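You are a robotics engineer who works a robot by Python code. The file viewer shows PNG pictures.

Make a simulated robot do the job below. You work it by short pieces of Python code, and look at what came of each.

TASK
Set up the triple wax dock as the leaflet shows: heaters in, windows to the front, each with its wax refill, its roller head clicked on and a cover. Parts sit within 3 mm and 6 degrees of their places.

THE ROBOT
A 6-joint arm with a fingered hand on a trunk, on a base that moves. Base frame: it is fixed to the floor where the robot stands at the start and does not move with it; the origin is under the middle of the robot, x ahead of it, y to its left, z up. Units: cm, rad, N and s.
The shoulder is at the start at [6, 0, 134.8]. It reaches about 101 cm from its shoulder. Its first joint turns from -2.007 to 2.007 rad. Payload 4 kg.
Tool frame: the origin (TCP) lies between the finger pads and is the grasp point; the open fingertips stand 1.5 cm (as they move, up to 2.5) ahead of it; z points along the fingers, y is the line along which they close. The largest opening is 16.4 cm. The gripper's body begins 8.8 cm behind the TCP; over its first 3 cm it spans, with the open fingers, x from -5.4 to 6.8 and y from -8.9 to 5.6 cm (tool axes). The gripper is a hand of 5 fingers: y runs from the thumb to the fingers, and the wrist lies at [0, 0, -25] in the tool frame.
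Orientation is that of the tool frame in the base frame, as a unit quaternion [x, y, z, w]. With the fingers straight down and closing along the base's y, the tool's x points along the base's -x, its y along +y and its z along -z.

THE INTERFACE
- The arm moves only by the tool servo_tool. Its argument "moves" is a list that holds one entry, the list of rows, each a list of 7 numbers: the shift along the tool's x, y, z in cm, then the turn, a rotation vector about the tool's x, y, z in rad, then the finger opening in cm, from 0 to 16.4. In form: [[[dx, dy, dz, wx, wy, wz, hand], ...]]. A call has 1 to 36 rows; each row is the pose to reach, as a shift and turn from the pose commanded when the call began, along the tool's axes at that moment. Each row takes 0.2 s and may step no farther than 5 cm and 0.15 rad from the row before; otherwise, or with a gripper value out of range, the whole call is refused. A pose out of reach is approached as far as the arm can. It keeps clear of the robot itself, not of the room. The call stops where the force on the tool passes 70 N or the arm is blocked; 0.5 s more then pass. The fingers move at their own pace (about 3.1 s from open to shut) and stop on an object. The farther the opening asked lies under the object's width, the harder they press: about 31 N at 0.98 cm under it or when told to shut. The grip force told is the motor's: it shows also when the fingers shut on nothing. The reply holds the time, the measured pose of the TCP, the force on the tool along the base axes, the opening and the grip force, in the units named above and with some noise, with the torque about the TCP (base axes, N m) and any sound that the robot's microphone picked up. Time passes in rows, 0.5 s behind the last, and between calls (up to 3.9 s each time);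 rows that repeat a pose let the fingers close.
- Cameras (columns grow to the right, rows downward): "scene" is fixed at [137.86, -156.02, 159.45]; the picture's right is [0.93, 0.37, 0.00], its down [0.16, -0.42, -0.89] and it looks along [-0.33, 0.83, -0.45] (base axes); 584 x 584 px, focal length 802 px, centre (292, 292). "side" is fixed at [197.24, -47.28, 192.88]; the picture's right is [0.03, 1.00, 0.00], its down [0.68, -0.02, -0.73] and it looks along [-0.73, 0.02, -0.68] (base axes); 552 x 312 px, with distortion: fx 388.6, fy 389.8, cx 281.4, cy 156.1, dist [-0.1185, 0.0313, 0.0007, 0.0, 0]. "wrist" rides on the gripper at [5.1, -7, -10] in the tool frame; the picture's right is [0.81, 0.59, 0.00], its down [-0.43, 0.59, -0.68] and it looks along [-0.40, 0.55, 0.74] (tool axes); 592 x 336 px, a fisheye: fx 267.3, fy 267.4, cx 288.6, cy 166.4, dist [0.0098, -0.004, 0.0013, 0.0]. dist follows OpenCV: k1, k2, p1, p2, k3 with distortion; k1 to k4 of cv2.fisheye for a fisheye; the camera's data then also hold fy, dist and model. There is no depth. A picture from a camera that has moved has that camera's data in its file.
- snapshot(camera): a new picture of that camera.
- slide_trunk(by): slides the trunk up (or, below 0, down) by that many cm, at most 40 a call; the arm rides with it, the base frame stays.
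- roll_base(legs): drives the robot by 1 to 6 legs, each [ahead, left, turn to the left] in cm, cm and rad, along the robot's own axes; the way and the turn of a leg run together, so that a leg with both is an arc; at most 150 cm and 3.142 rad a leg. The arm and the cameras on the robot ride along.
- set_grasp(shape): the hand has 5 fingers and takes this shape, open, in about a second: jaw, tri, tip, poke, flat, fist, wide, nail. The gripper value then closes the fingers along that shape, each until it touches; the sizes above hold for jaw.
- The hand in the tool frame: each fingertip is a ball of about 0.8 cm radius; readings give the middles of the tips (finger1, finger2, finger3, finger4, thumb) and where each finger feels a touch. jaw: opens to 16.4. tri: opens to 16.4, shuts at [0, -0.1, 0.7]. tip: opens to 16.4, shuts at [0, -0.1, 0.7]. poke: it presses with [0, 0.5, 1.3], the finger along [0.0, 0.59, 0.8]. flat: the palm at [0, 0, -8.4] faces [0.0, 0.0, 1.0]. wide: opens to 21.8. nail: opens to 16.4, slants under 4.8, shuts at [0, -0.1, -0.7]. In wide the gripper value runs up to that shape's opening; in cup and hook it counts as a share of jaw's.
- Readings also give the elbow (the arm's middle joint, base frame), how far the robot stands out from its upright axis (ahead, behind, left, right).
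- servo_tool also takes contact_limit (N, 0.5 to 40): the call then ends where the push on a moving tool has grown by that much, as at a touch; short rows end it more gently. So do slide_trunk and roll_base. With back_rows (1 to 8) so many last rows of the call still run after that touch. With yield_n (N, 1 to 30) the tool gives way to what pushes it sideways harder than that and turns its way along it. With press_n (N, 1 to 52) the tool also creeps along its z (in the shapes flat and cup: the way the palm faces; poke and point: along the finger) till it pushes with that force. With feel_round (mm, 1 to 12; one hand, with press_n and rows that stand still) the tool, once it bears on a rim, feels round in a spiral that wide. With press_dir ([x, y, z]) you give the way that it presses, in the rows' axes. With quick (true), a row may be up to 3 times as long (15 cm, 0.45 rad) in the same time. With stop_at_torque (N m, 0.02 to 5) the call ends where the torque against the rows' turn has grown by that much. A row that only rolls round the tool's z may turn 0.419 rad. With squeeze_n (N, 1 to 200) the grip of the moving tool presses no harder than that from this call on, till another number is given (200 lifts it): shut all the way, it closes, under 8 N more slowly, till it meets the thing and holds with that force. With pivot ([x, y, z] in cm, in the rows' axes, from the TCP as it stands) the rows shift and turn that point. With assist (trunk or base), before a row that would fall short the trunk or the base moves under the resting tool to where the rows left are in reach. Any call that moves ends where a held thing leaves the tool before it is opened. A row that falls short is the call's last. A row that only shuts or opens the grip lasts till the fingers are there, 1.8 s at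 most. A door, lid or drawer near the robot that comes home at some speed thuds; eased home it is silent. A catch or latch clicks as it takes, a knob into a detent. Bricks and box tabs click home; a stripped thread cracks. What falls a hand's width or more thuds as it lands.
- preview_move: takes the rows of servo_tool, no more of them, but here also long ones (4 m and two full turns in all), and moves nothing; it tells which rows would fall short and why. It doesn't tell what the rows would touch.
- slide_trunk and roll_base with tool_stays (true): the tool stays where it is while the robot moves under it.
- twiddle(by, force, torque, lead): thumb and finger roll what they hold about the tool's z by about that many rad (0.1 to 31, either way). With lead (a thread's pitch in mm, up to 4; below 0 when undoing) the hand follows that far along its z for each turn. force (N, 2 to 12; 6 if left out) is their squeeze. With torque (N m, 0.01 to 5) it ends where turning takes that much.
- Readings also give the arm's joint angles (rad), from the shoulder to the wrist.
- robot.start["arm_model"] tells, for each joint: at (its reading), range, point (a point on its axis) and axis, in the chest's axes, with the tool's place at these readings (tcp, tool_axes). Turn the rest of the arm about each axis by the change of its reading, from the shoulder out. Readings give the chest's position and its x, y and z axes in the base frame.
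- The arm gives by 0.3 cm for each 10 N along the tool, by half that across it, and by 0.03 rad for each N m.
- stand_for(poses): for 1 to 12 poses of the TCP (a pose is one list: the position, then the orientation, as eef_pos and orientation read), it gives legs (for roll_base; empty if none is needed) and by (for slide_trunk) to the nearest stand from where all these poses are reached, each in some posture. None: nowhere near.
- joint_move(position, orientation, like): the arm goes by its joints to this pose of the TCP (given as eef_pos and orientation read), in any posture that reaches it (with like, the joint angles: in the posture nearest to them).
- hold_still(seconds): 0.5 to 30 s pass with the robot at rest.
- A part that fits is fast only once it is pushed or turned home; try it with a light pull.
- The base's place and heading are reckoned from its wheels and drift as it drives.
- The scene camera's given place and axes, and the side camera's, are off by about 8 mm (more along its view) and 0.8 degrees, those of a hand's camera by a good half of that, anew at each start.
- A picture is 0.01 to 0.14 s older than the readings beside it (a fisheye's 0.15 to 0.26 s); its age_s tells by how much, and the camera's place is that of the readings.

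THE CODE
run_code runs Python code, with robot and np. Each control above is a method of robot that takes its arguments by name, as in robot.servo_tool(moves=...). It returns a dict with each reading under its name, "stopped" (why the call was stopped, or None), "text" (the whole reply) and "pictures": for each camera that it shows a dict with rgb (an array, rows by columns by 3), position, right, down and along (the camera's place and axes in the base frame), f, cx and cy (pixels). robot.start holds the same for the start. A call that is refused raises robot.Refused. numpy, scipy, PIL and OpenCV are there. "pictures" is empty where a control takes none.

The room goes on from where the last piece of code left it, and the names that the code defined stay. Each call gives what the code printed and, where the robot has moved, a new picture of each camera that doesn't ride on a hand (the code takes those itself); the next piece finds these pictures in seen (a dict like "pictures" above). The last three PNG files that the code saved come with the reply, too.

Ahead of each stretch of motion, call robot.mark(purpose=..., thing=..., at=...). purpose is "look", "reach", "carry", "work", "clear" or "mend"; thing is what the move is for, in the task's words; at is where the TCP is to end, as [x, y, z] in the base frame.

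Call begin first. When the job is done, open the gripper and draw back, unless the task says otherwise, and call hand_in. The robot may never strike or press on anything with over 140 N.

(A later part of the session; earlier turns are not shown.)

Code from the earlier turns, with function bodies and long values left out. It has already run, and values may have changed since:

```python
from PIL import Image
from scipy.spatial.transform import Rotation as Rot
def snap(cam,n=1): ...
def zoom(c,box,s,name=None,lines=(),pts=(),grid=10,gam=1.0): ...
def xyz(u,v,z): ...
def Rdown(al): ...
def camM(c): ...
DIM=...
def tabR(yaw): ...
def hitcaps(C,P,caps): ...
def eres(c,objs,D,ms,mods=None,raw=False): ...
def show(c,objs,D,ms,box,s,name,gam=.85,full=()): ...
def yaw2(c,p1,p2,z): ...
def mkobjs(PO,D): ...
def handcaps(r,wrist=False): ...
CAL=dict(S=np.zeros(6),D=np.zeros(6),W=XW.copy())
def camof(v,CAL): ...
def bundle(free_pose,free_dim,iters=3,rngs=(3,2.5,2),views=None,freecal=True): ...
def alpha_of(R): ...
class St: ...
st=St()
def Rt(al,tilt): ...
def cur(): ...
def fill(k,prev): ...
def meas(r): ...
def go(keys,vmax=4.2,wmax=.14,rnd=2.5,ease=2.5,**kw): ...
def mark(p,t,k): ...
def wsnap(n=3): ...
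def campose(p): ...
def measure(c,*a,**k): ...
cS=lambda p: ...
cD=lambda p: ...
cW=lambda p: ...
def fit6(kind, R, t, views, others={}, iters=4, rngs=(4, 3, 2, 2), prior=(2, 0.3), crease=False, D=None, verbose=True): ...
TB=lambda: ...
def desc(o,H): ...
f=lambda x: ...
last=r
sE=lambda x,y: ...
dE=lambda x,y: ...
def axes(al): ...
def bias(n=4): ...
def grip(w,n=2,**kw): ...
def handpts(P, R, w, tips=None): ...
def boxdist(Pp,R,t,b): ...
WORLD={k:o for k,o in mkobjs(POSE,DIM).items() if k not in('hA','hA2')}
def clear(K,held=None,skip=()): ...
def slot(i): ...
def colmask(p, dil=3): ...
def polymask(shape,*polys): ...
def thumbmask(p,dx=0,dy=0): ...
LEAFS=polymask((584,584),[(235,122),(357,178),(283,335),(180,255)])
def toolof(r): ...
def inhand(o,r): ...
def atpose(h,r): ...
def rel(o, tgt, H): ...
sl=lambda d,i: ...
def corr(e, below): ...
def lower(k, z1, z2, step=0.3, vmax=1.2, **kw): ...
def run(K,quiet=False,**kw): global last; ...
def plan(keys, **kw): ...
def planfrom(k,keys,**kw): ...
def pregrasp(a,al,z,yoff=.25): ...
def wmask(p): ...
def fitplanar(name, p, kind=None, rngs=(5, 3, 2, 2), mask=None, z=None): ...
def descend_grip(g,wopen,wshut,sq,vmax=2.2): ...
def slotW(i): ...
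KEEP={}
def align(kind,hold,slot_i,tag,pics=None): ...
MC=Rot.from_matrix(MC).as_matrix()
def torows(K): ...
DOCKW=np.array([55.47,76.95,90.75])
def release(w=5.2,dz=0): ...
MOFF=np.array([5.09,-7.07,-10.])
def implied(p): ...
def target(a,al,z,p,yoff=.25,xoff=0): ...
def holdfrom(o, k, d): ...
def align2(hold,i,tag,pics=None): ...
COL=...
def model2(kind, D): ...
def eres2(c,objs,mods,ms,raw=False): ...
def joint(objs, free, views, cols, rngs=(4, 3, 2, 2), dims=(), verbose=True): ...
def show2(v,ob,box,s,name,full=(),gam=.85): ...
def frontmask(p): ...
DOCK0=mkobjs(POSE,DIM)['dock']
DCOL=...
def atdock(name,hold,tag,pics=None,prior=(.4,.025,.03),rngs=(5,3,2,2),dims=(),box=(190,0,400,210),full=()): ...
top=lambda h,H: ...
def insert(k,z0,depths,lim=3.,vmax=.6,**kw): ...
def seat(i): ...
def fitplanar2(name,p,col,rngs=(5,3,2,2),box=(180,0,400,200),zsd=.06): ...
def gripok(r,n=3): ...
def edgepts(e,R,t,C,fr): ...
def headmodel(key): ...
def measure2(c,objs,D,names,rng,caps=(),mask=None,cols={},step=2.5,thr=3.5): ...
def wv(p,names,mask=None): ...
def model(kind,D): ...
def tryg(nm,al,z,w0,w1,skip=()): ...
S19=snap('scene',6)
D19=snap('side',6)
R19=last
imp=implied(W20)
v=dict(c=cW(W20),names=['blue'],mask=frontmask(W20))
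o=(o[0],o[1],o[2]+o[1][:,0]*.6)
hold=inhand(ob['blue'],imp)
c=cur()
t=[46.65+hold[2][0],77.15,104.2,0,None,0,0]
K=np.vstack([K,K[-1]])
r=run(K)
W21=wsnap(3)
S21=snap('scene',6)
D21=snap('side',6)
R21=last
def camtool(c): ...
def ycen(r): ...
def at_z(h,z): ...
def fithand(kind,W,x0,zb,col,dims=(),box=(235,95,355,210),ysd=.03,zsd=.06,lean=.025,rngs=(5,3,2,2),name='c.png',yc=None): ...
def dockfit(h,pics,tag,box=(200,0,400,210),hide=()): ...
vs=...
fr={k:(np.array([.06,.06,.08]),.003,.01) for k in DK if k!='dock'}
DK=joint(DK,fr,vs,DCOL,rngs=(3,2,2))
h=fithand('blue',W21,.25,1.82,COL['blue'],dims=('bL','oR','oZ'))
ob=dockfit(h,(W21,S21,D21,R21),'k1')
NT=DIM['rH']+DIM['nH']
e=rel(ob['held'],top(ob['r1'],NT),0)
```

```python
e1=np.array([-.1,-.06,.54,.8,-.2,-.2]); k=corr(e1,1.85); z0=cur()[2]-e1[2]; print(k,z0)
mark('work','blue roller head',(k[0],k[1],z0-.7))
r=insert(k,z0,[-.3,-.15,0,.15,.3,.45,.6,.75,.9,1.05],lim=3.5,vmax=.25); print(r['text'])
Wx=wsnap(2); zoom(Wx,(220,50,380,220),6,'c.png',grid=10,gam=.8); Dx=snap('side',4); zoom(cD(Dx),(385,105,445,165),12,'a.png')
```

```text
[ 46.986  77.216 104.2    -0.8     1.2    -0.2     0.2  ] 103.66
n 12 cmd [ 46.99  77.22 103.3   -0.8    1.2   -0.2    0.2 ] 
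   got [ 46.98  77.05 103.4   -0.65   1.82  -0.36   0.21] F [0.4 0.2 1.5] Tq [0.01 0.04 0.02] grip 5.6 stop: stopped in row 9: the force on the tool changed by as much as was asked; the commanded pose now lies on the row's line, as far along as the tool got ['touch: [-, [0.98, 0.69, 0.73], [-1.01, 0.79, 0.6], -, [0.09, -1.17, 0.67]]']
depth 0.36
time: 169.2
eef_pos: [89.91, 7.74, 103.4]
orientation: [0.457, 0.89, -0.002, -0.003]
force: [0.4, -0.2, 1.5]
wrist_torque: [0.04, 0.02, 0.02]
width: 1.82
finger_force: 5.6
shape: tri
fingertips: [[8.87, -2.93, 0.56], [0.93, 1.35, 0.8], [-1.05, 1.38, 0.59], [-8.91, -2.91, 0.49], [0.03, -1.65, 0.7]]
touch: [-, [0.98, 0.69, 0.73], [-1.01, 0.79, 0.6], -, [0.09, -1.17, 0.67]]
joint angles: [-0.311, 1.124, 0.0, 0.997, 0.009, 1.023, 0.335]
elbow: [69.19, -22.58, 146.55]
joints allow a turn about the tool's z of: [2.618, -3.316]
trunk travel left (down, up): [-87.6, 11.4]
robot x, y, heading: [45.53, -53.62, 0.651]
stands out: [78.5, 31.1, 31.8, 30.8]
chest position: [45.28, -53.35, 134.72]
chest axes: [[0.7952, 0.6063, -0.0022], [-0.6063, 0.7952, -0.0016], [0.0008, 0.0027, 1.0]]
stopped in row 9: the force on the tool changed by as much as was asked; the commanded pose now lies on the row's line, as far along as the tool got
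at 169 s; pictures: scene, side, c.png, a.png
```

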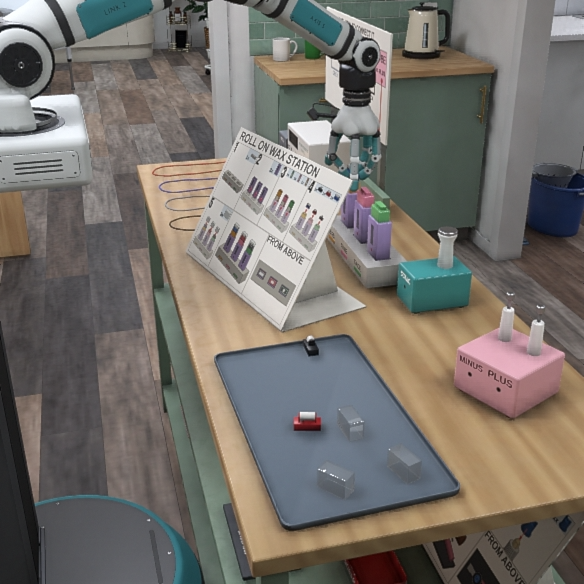

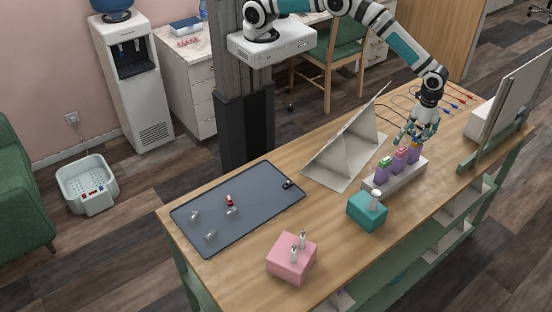

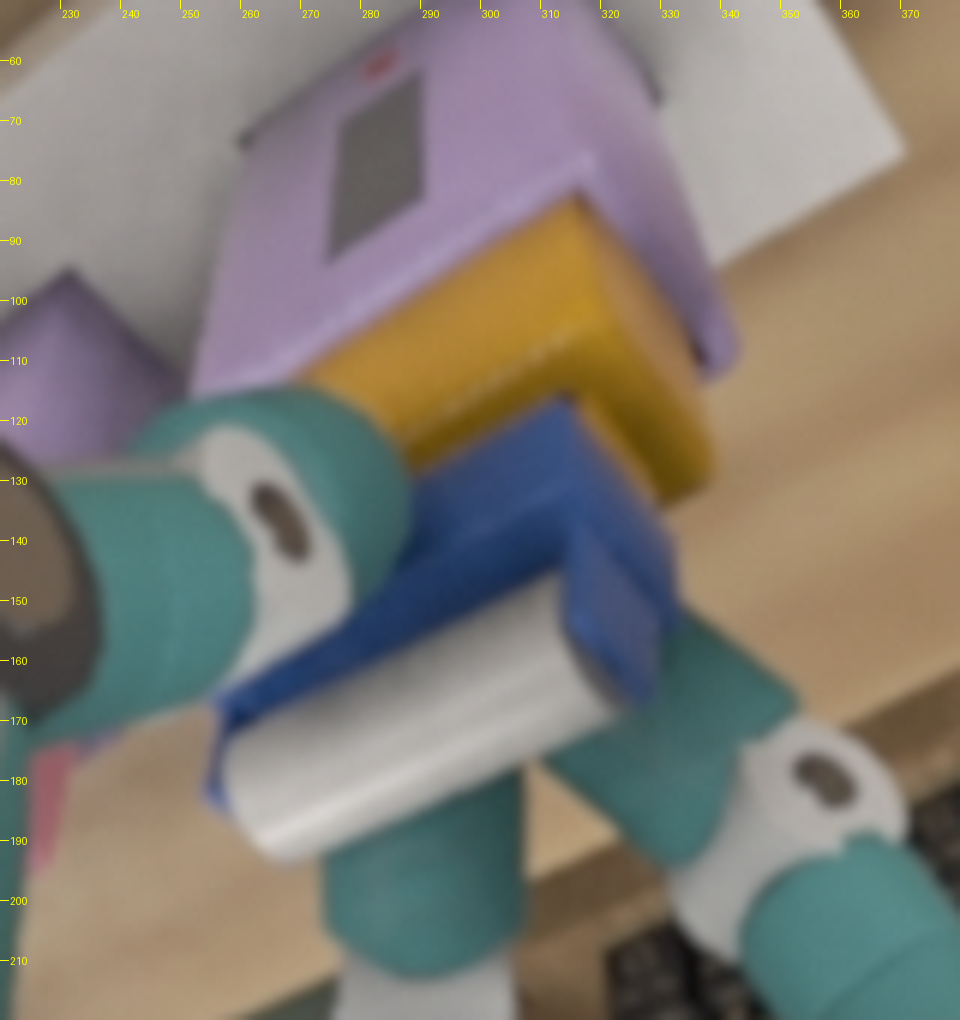

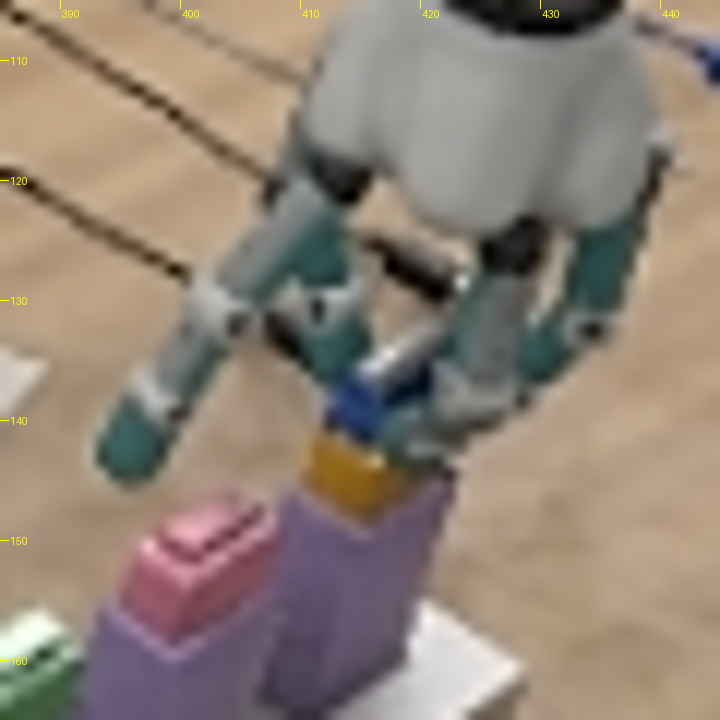

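```python
W22=Wx; S22=snap('scene',4); D22=Dx; R22=last; DIM['bL']=3.9
h2=fithand('blue',W22,.2,1.7,COL['blue'],zsd=.15,lean=.1,rngs=(6,4,3,2))
ob=dockfit(h2,(W22,S22,D22,R22),'k1b',box=(230,50,380,210)); e=rel(ob['held'],top(ob['r1'],NT),0); print(e, desc(ob['r1'],NT))
show2(KEEP['k1b'][5][0],ob,(250,80,360,190),10,'b.png',full=['r1'],gam=.7)
```

```text
res [(71, 0.2)]
  o bottom [ 46.56  76.62 101.61]   yaw 1.32 lean(u,v) [ 4.83 -0.04] sd [0.03 0.03 0.05] [1.4 1.  1.1]
in hand [ 0.28 -0.37  1.79] prior y -0.34
tool [ 47.32  76.82 103.34  -0.69] cmd [ 46.99  77.22 103.3   -0.8 ]
[ 0.205 -0.031 -0.226  0.982  5.048  0.488] bottom [46.82 76.48 88.95] top [ 46.82  76.47 101.78] yaw -0.40 lean(u,v) [-0.   -0.06]
at 169 s; pictures: c.png, a.png, b.png
```

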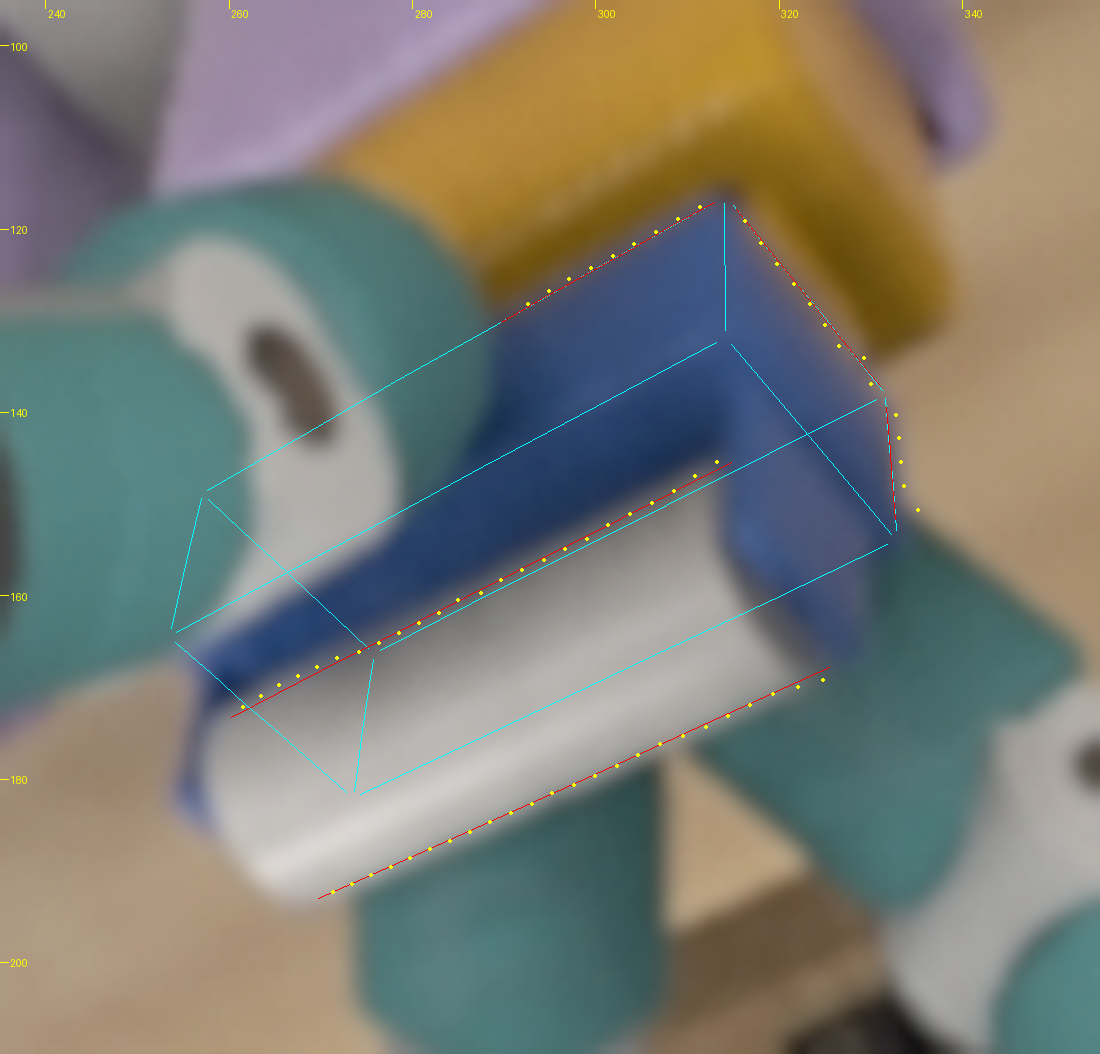

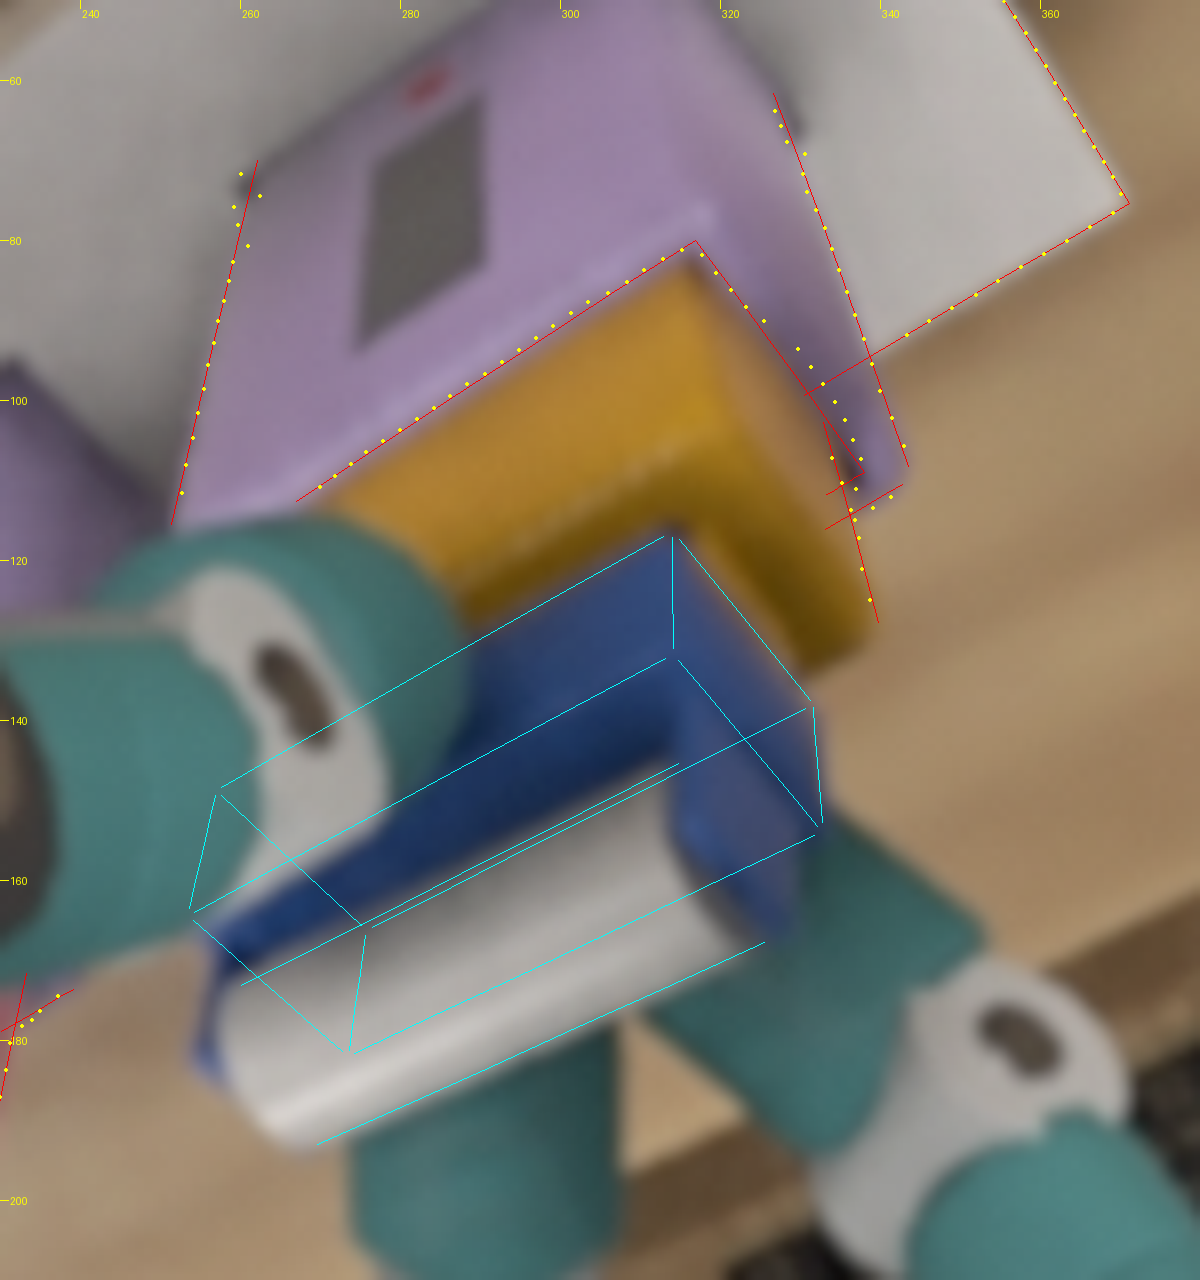

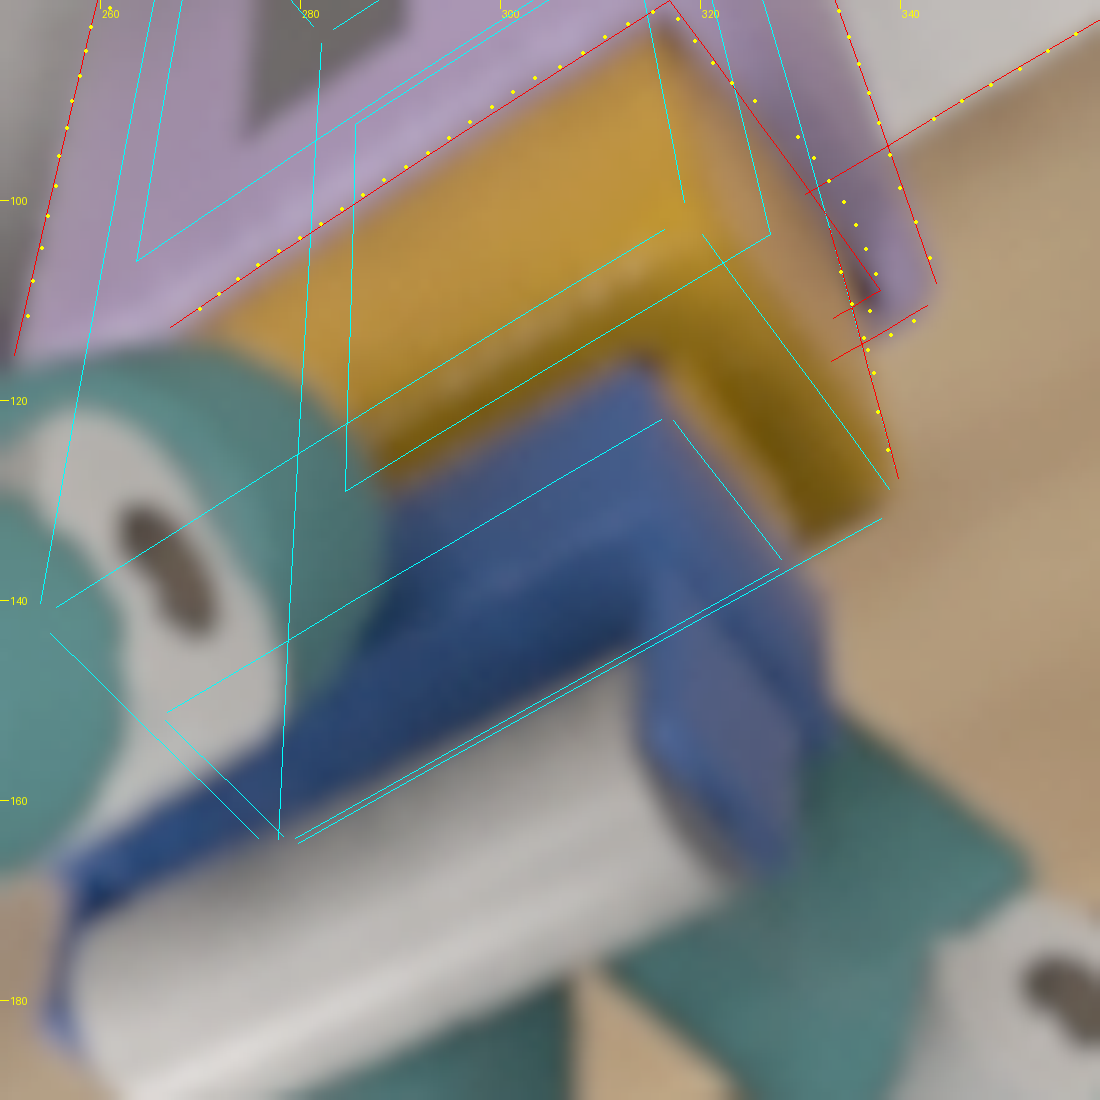

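```python
c=cur(); k1=corr(np.array([.22,-.02,0,.5,0,0]),1.8); k1[2]+=.08
k2=corr(np.array([.22,-.02,0,.5,4.,0]),1.8); K=[c+[0,0,.08,0,0,0,0],k1,(k1+k2)/2,k2]
for dz in(.12,.24,.36,.48,.6,.72,.84): kk=k2.copy(); kk[2]-=dz; K.append(kk)
mark('mend','blue roller head',K[-3]); r=run(K,contact_limit=5.); print(r['text']); print('depth',z0-cur()[2])
W23=wsnap(2); S23=snap('scene',4); D23=snap('side',4); R23=last
h2=fithand('blue',W23,.28,1.75,COL['blue'],zsd=.15,lean=.1,rngs=(6,4,3,2))
ob=dockfit(h2,(W23,S23,D23,R23),'k1c',box=(230,50,380,210)); e=rel(ob['held'],top(ob['r1'],NT),0); print(e, desc(ob['r1'],NT))
```

```text
n 11 cmd [ 46.64  77.24 103.26  -1.3    1.2   -0.2   -3.8 ] 
   got [ 46.77  77.18 103.36  -1.39   1.87  -0.44  -3.79] F [-0.4  0.3  0.4] Tq [0.01 0.   0.  ] grip 6.1 stop: stopped in row 9: the force on the tool changed by as much as was asked; the commanded pose now lies on the row's line, as far along as the tool got ['touch: [-, [1.0, 0.7, 0.61], [-1.0, 0.83, 0.6], -, [-0.04, -1.06, 0.71]]']
time: 171.6
eef_pos: [89.89, 7.99, 103.36]
orientation: [0.462, 0.886, -0.018, 0.028]
force: [0.0, 0.5, 0.4]
wrist_torque: [0.01, -0.01, 0.0]
width: 1.87
finger_force: 6.1
shape: tri
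fingertips: [[8.87, -2.93, 0.56], [0.98, 1.22, 0.58], [-1.05, 1.38, 0.59], [-8.91, -2.91, 0.49], [0.0, -1.68, 0.56]]
touch: [-, [1.0, 0.7, 0.61], [-1.0, 0.83, 0.6], -, [-0.04, -1.06, 0.71]]
joint angles: [-0.339, 1.154, 0.0, 0.944, -0.07, 1.072, 0.412]
elbow: [68.67, -21.78, 145.43]
joints allow a turn about the tool's z of: [2.443, -3.316]
trunk travel left (down, up): [-87.6, 11.4]
robot x, y, heading: [45.53, -53.62, 0.651]
stands out: [78.6, 31.1, 32.1, 30.8]
chest position: [45.26, -53.32, 134.71]
chest axes: [[0.7952, 0.6064, -0.0023], [-0.6064, 0.7952, -0.0019], [0.0007, 0.0028, 1.0]]
stopped in row 9: the force on the tool changed by as much as was asked; the commanded pose now lies on the row's line, as far along as the tool got
depth 0.3993103448275832
res [(71, 0.26)]
  o bottom [ 46.37  76.82 101.5 ]   yaw 1.77 lean(u,v) [4.39 2.02] sd [0.02 0.03 0.05] [1.3 1.  1. ]
in hand [ 0.27 -0.35  1.84] prior y -0.33
tool [ 46.95  76.9  103.3   -1.31] cmd [ 46.64  77.24 103.26  -1.3 ]
[-0.062  0.066 -0.341  0.833  0.404  2.446] bottom [46.86 76.49 88.95] top [ 46.87  76.47 101.79] yaw -0.38 lean(u,v) [ 0.07 -0.05]
at 172 s; pictures: scene, side, c.png, a.png, b.png
```

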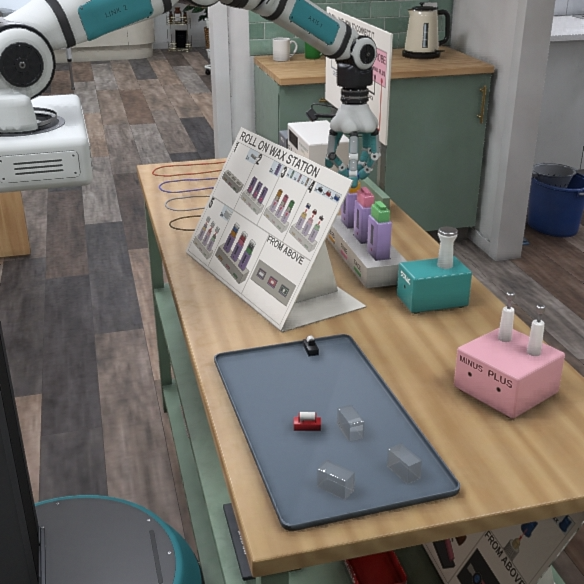

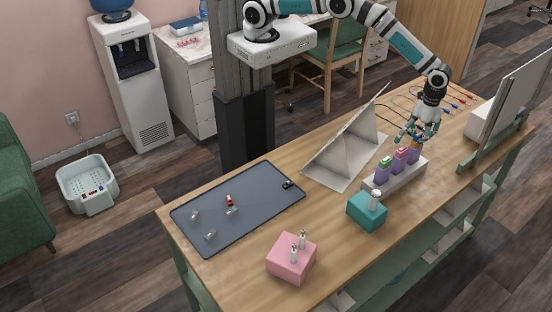

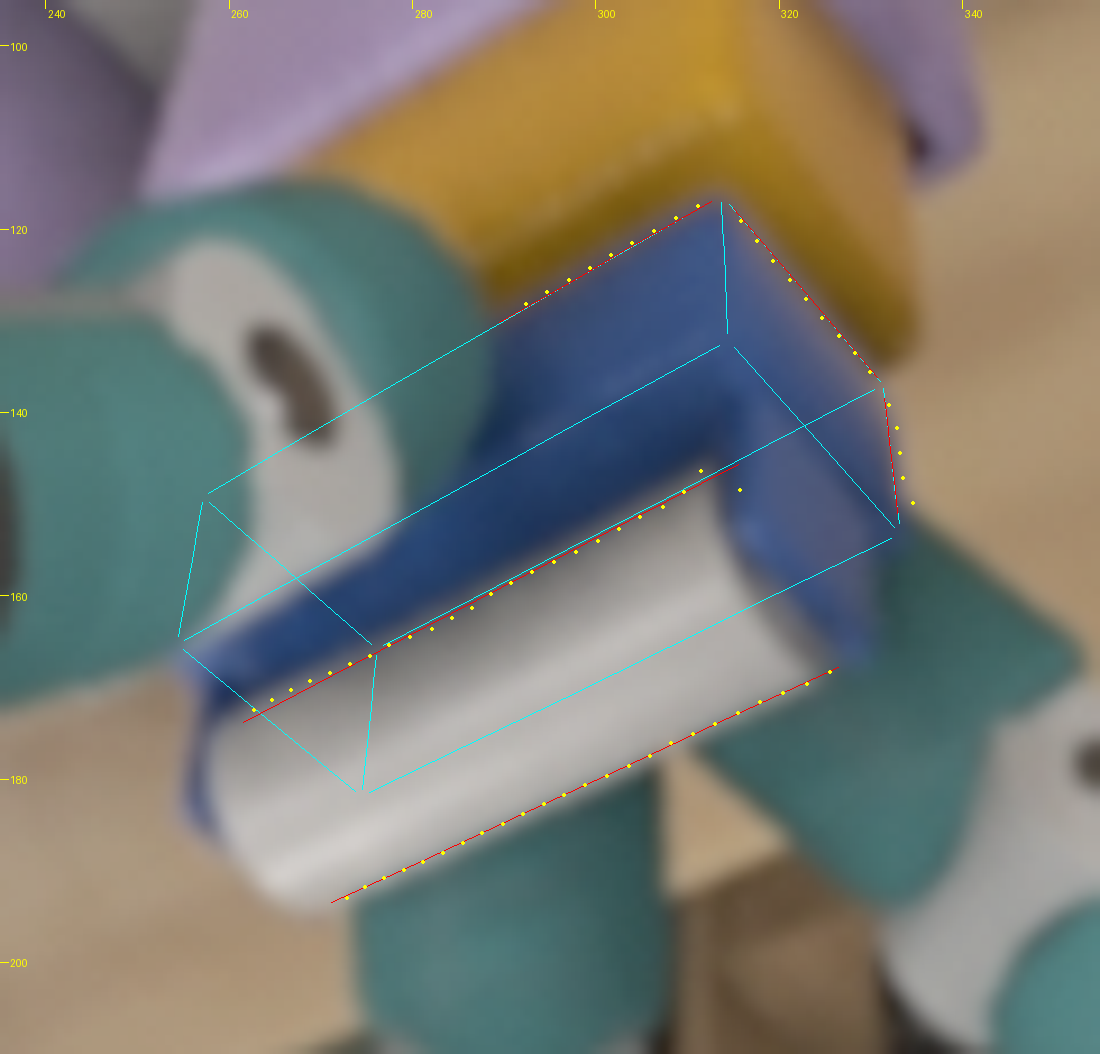

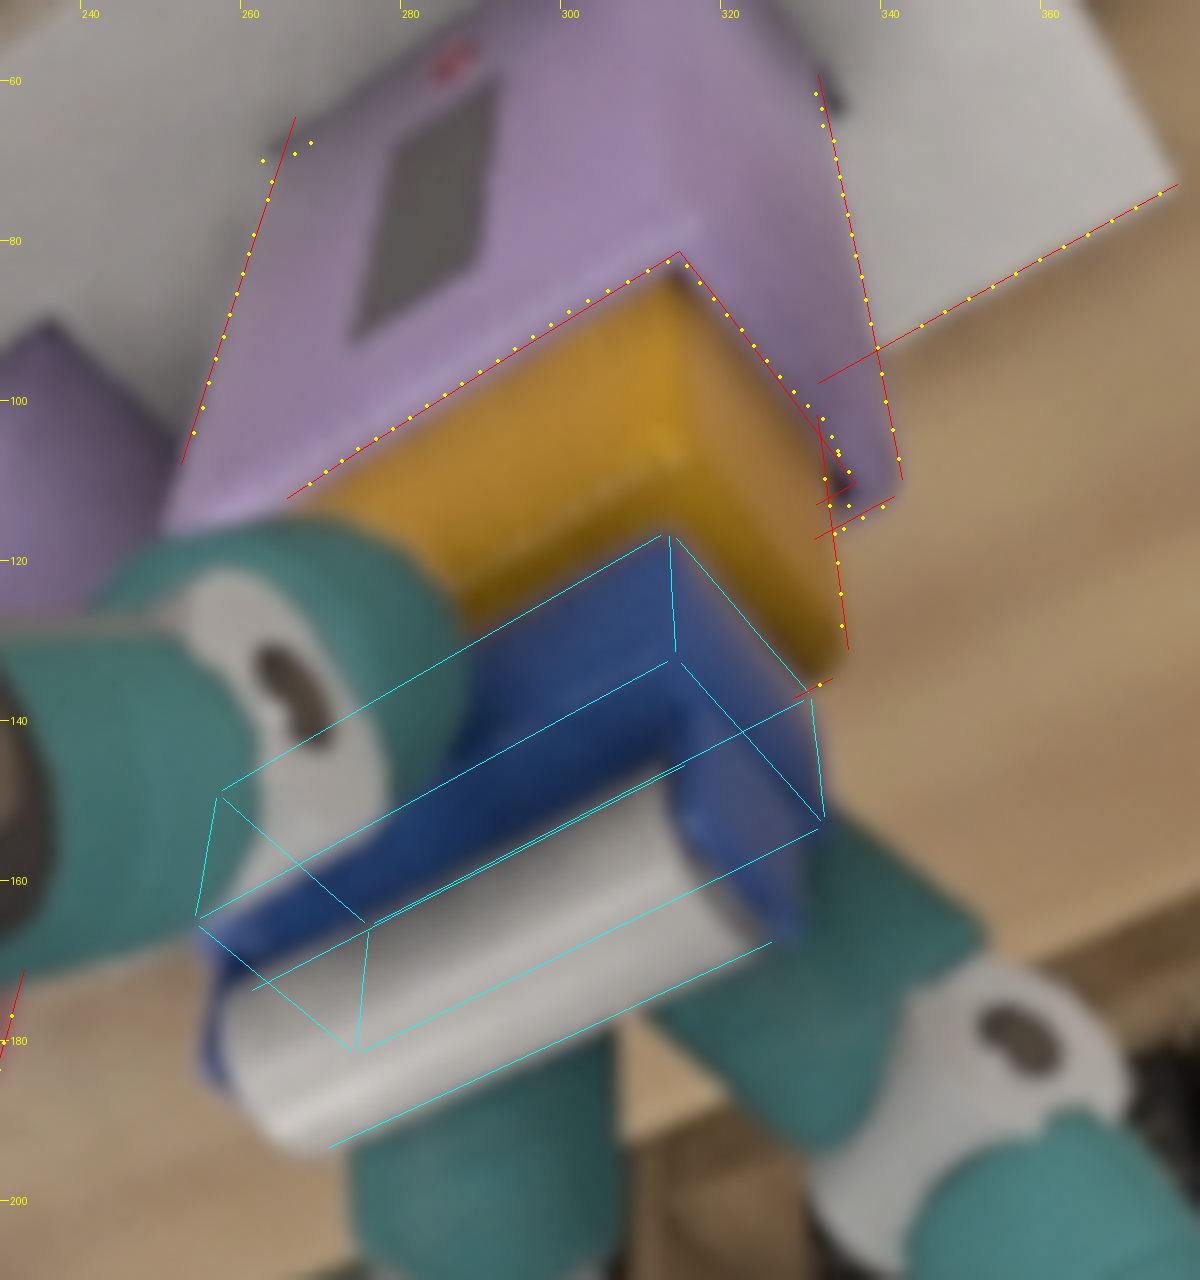

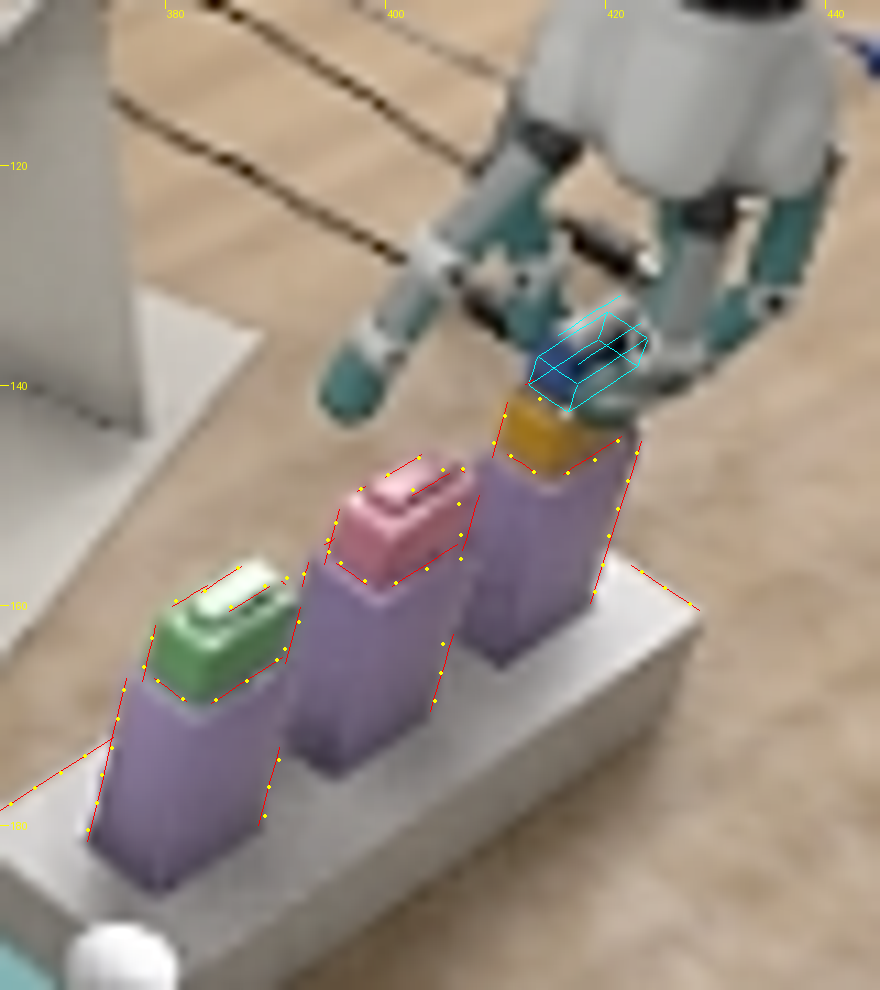

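```python
def press(F,n=6,w=None,**kw):
    k=cur(); z=k[2]
    if w is not None: k[4]=w
    dn=[float(a) for a in Rt(st.al,st.tilt).inv().apply([0,0,-1])]
    r=run([k]*n,press_n=F,press_dir=dn,**kw); print([l for l in r['text'].split('\n') if not l.startswith(('chest','joint','elbow','trunk','robot','stands','shape','orient','wrist','time','eef'))]); return r
mark('work','blue roller head',cur()-[0,0,.35,0,0,0,0]); r=press(14,6,w=.8,squeeze_n=12)
W24=wsnap(2); S24=snap('scene',4); D24=snap('side',4); R24=last
h2=fithand('blue',W24,.28,1.75,COL['blue'],zsd=.2,lean=.1,rngs=(6,4,3,2))
ob=dockfit(h2,(W24,S24,D24,R24),'k1d',box=(230,50,380,210)); e=rel(ob['held'],top(ob['r1'],NT),0); print(e, desc(ob['r1'],NT))
```

```text
n 6 cmd [ 46.64  77.24 102.39  -1.3    0.8   -0.2   -3.8 ] 
   got [ 46.71  77.06 102.91  -1.21   1.92   0.08  -3.79] F [-0.1 -0.2 13.9] Tq [0.01 0.03 0.02] grip 12.0 stop: None ['mean force: [-0.53, -0.1, 12.98]', 'touch: [-, [1.05, 0.83, 0.86], [-1.02, 0.83, 0.6], -, [-0.03, -1.05, 0.58]]']
['force: [-0.2, 0.0, 13.9]', 'mean force: [-0.53, -0.1, 12.98]', 'width: 1.92', 'finger_force: 12.0', 'fingertips: [[8.87, -2.93, 0.56], [0.84, 1.3, 0.55], [-0.96, 1.31, 0.56], [-8.91, -2.91, 0.49], [0.03, -1.57, 0.58]]', 'touch: [-, [1.05, 0.83, 0.86], [-1.02, 0.83, 0.6], -, [-0.03, -1.05, 0.58]]']
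res [(69, 0.32)]
  o bottom [ 46.41  76.86 101.2 ]   yaw 1.13 lean(u,v) [6.79 0.95] sd [0.03 0.03 0.06] [1.4 1.  1.1]
in hand [ 0.25 -0.31  1.69] prior y -0.28
tool [ 46.95  76.91 102.81  -1.33] cmd [ 46.64  77.24 102.39  -1.3 ]
[-0.058  0.101 -0.695  0.13   2.953  0.87 ] bottom [46.85 76.5  88.97] top [ 46.86  76.51 101.8 ] yaw -0.34 lean(u,v) [0.03 0.01]
at 174 s; pictures: scene, side, c.png, a.png, b.png
```

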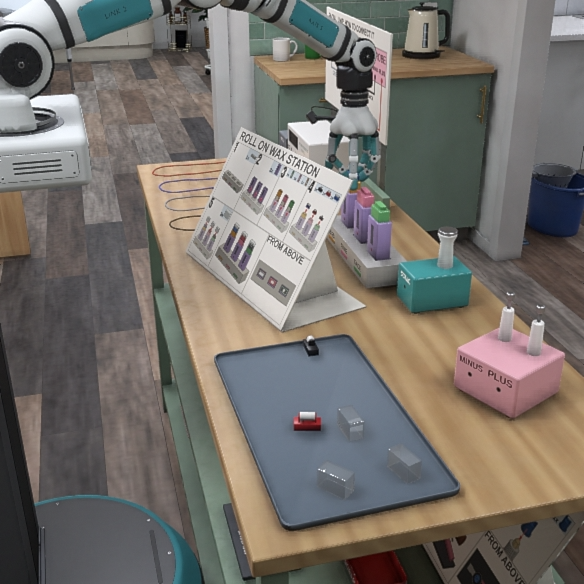

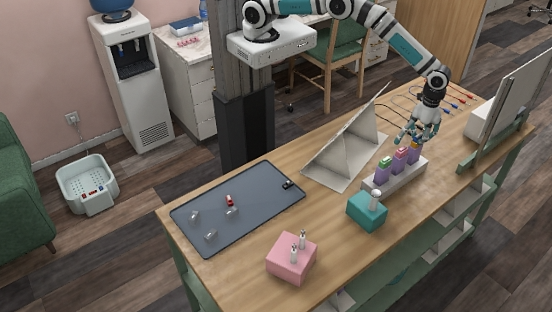

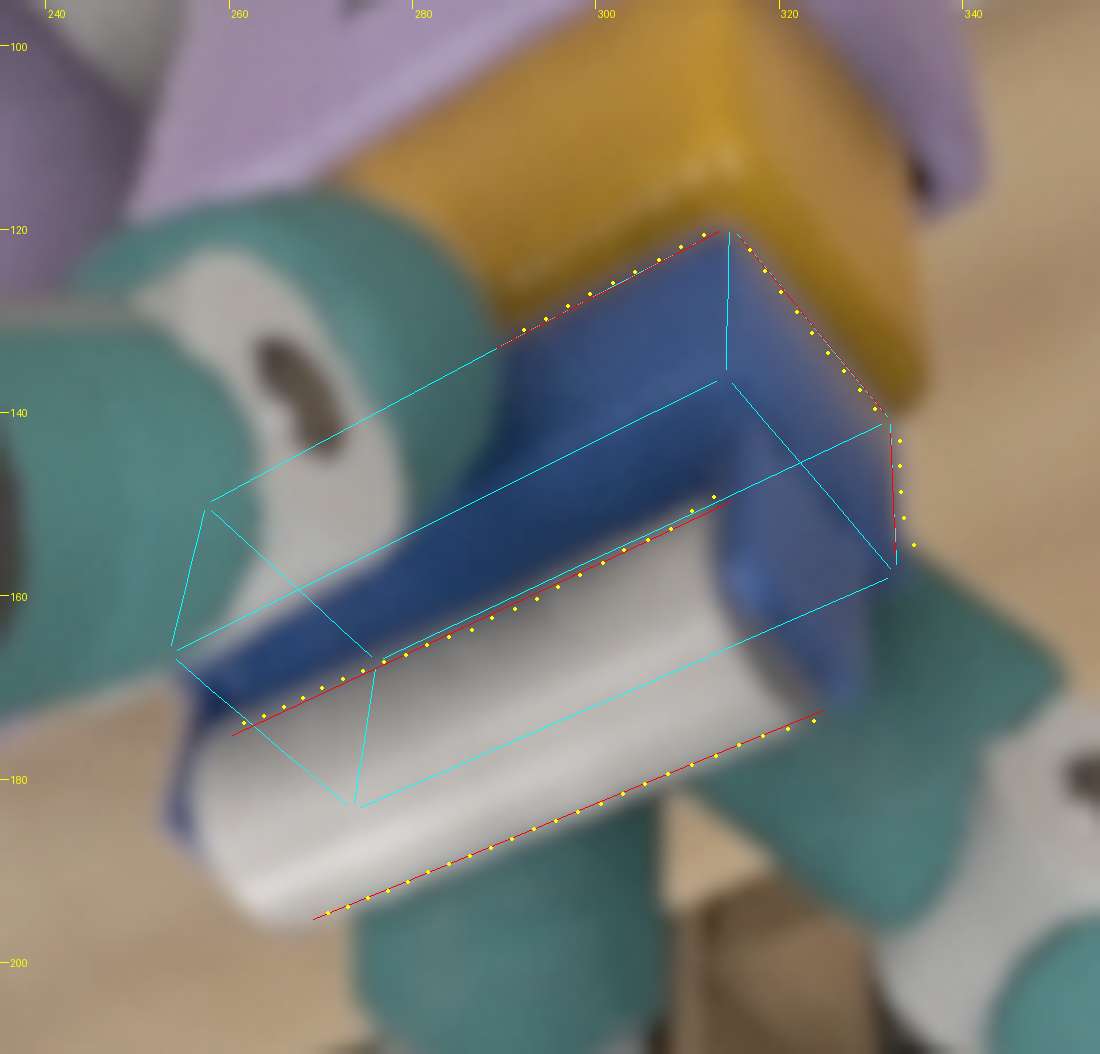

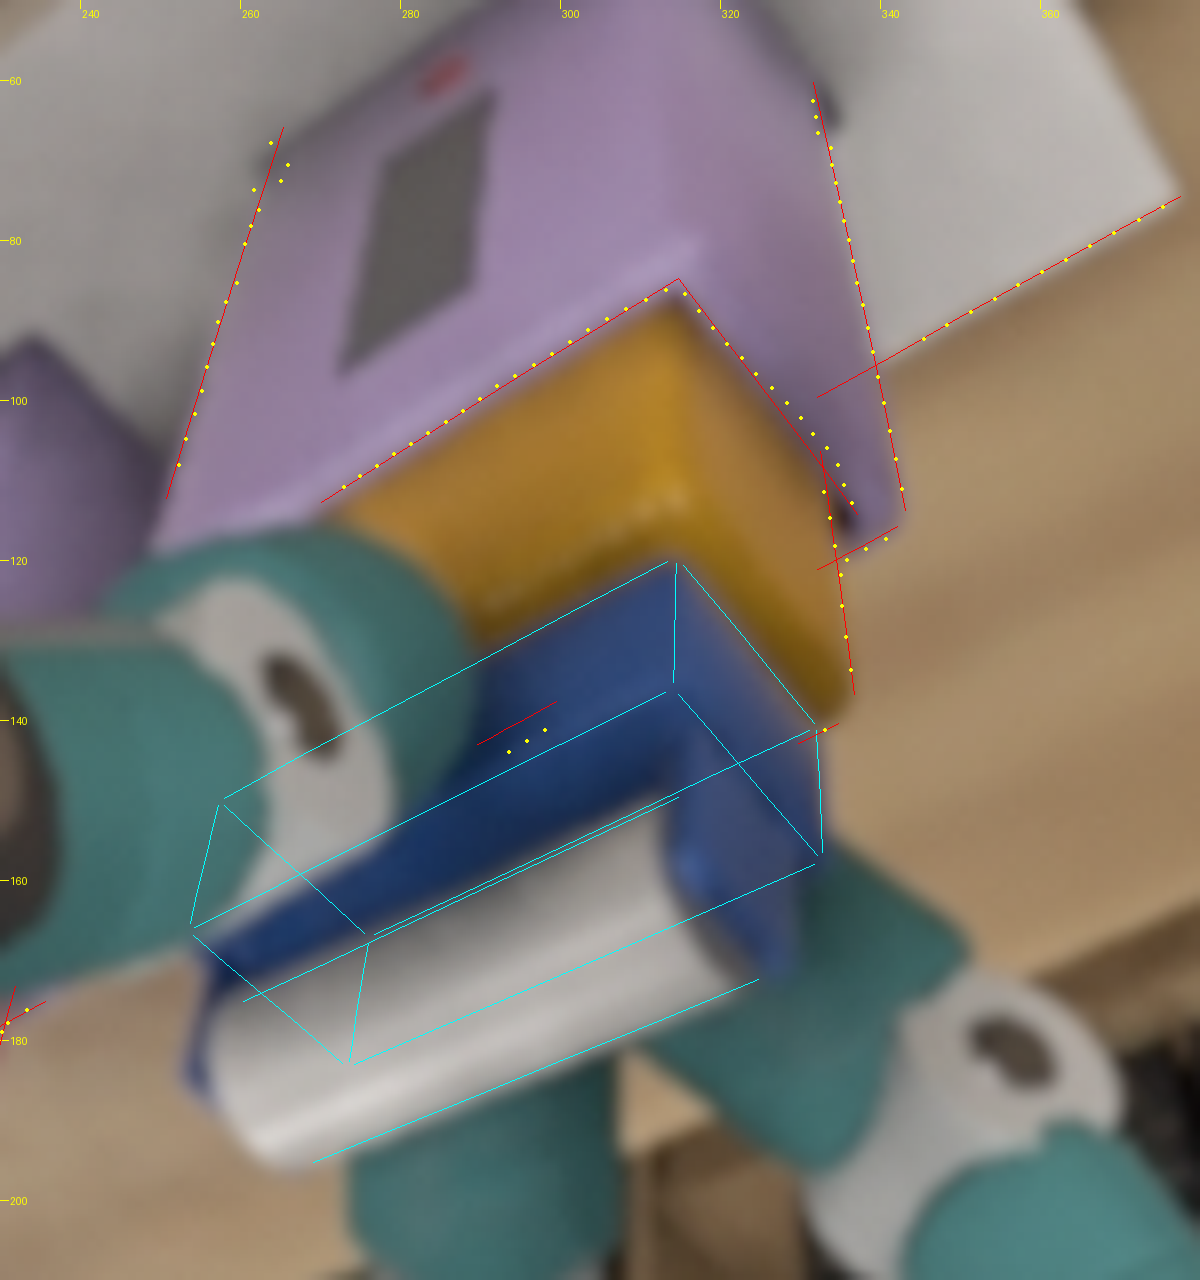

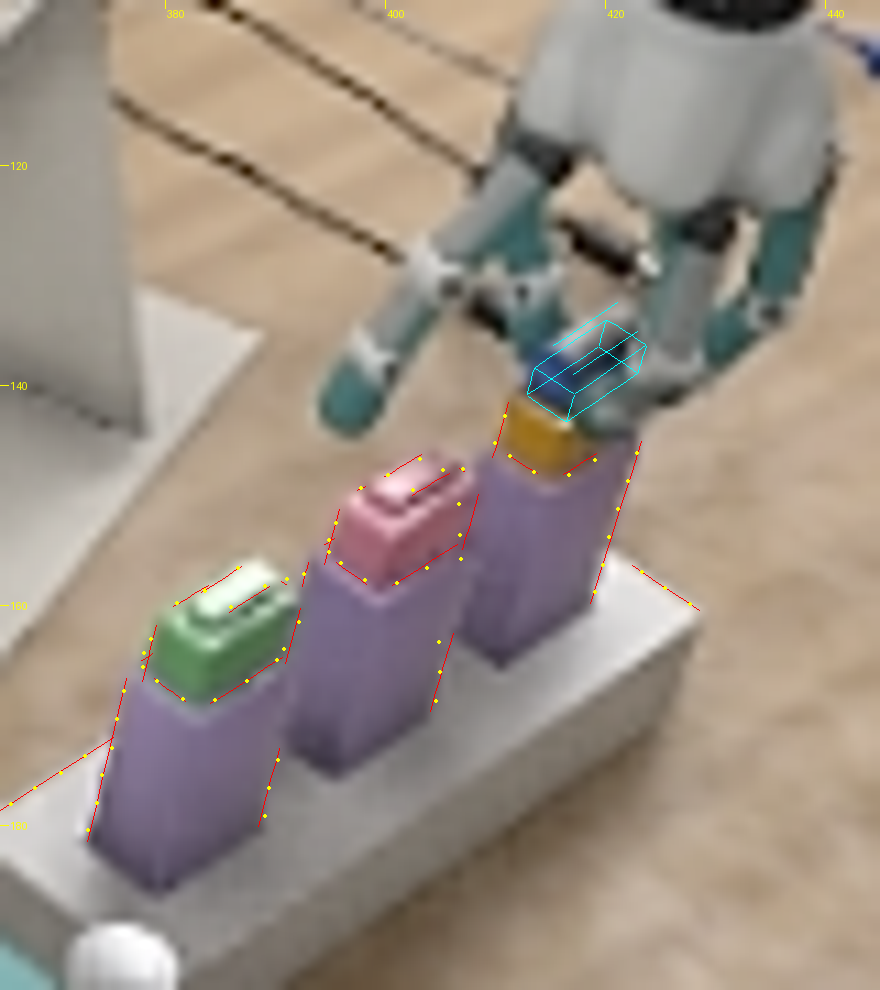

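```python
print(R24['text']); print([k for k in R24])
im=Image.new('RGB',(1400,700))
im.paste(zoom(W23,(250,90,350,200),7,gam=.7),(0,0)); im.paste(zoom(W24,(250,90,350,200),7,gam=.7),(700,0)); im.save('a.png')
zoom(cS(S24),(330,150,385,205),18,'b.png',gam=.8)
```

```text
time: 173.8
eef_pos: [89.76, 7.97, 102.91]
orientation: [0.461, 0.887, -0.014, 0.03]
force: [-0.2, 0.0, 13.9]
mean force: [-0.53, -0.1, 12.98]
wrist_torque: [0.03, 0.01, 0.02]
width: 1.92
finger_force: 12.0
shape: tri
fingertips: [[8.87, -2.93, 0.56], [0.84, 1.3, 0.55], [-0.96, 1.31, 0.56], [-8.91, -2.91, 0.49], [0.03, -1.57, 0.58]]
touch: [-, [1.05, 0.83, 0.86], [-1.02, 0.83, 0.6], -, [-0.03, -1.05, 0.58]]
joint angles: [-0.339, 1.168, 0.0, 0.934, -0.068, 1.063, 0.412]
elbow: [68.65, -21.46, 145.01]
joints allow a turn about the tool's z of: [2.443, -3.316]
trunk travel left (down, up): [-87.6, 11.4]
robot x, y, heading: [45.53, -53.62, 0.651]
stands out: [78.5, 31.1, 32.1, 30.8]
chest position: [45.22, -53.37, 134.77]
chest axes: [[0.7952, 0.6063, -0.001], [-0.6063, 0.7952, -0.0014], [0.0, 0.0017, 1.0]]
['stopped', 'text', 'time', 'eef_pos', 'orientation', 'force', 'mean force', 'wrist_torque', 'width', 'finger_force', 'shape', 'fingertips', 'touch', 'joint angles', 'elbow', "joints allow a turn about the tool's z of", 'trunk travel left (down, up)', 'robot x, y, heading', 'stands out', 'chest position', 'chest axes', 'pictures']
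at 174 s; pictures: a.png, b.png
```

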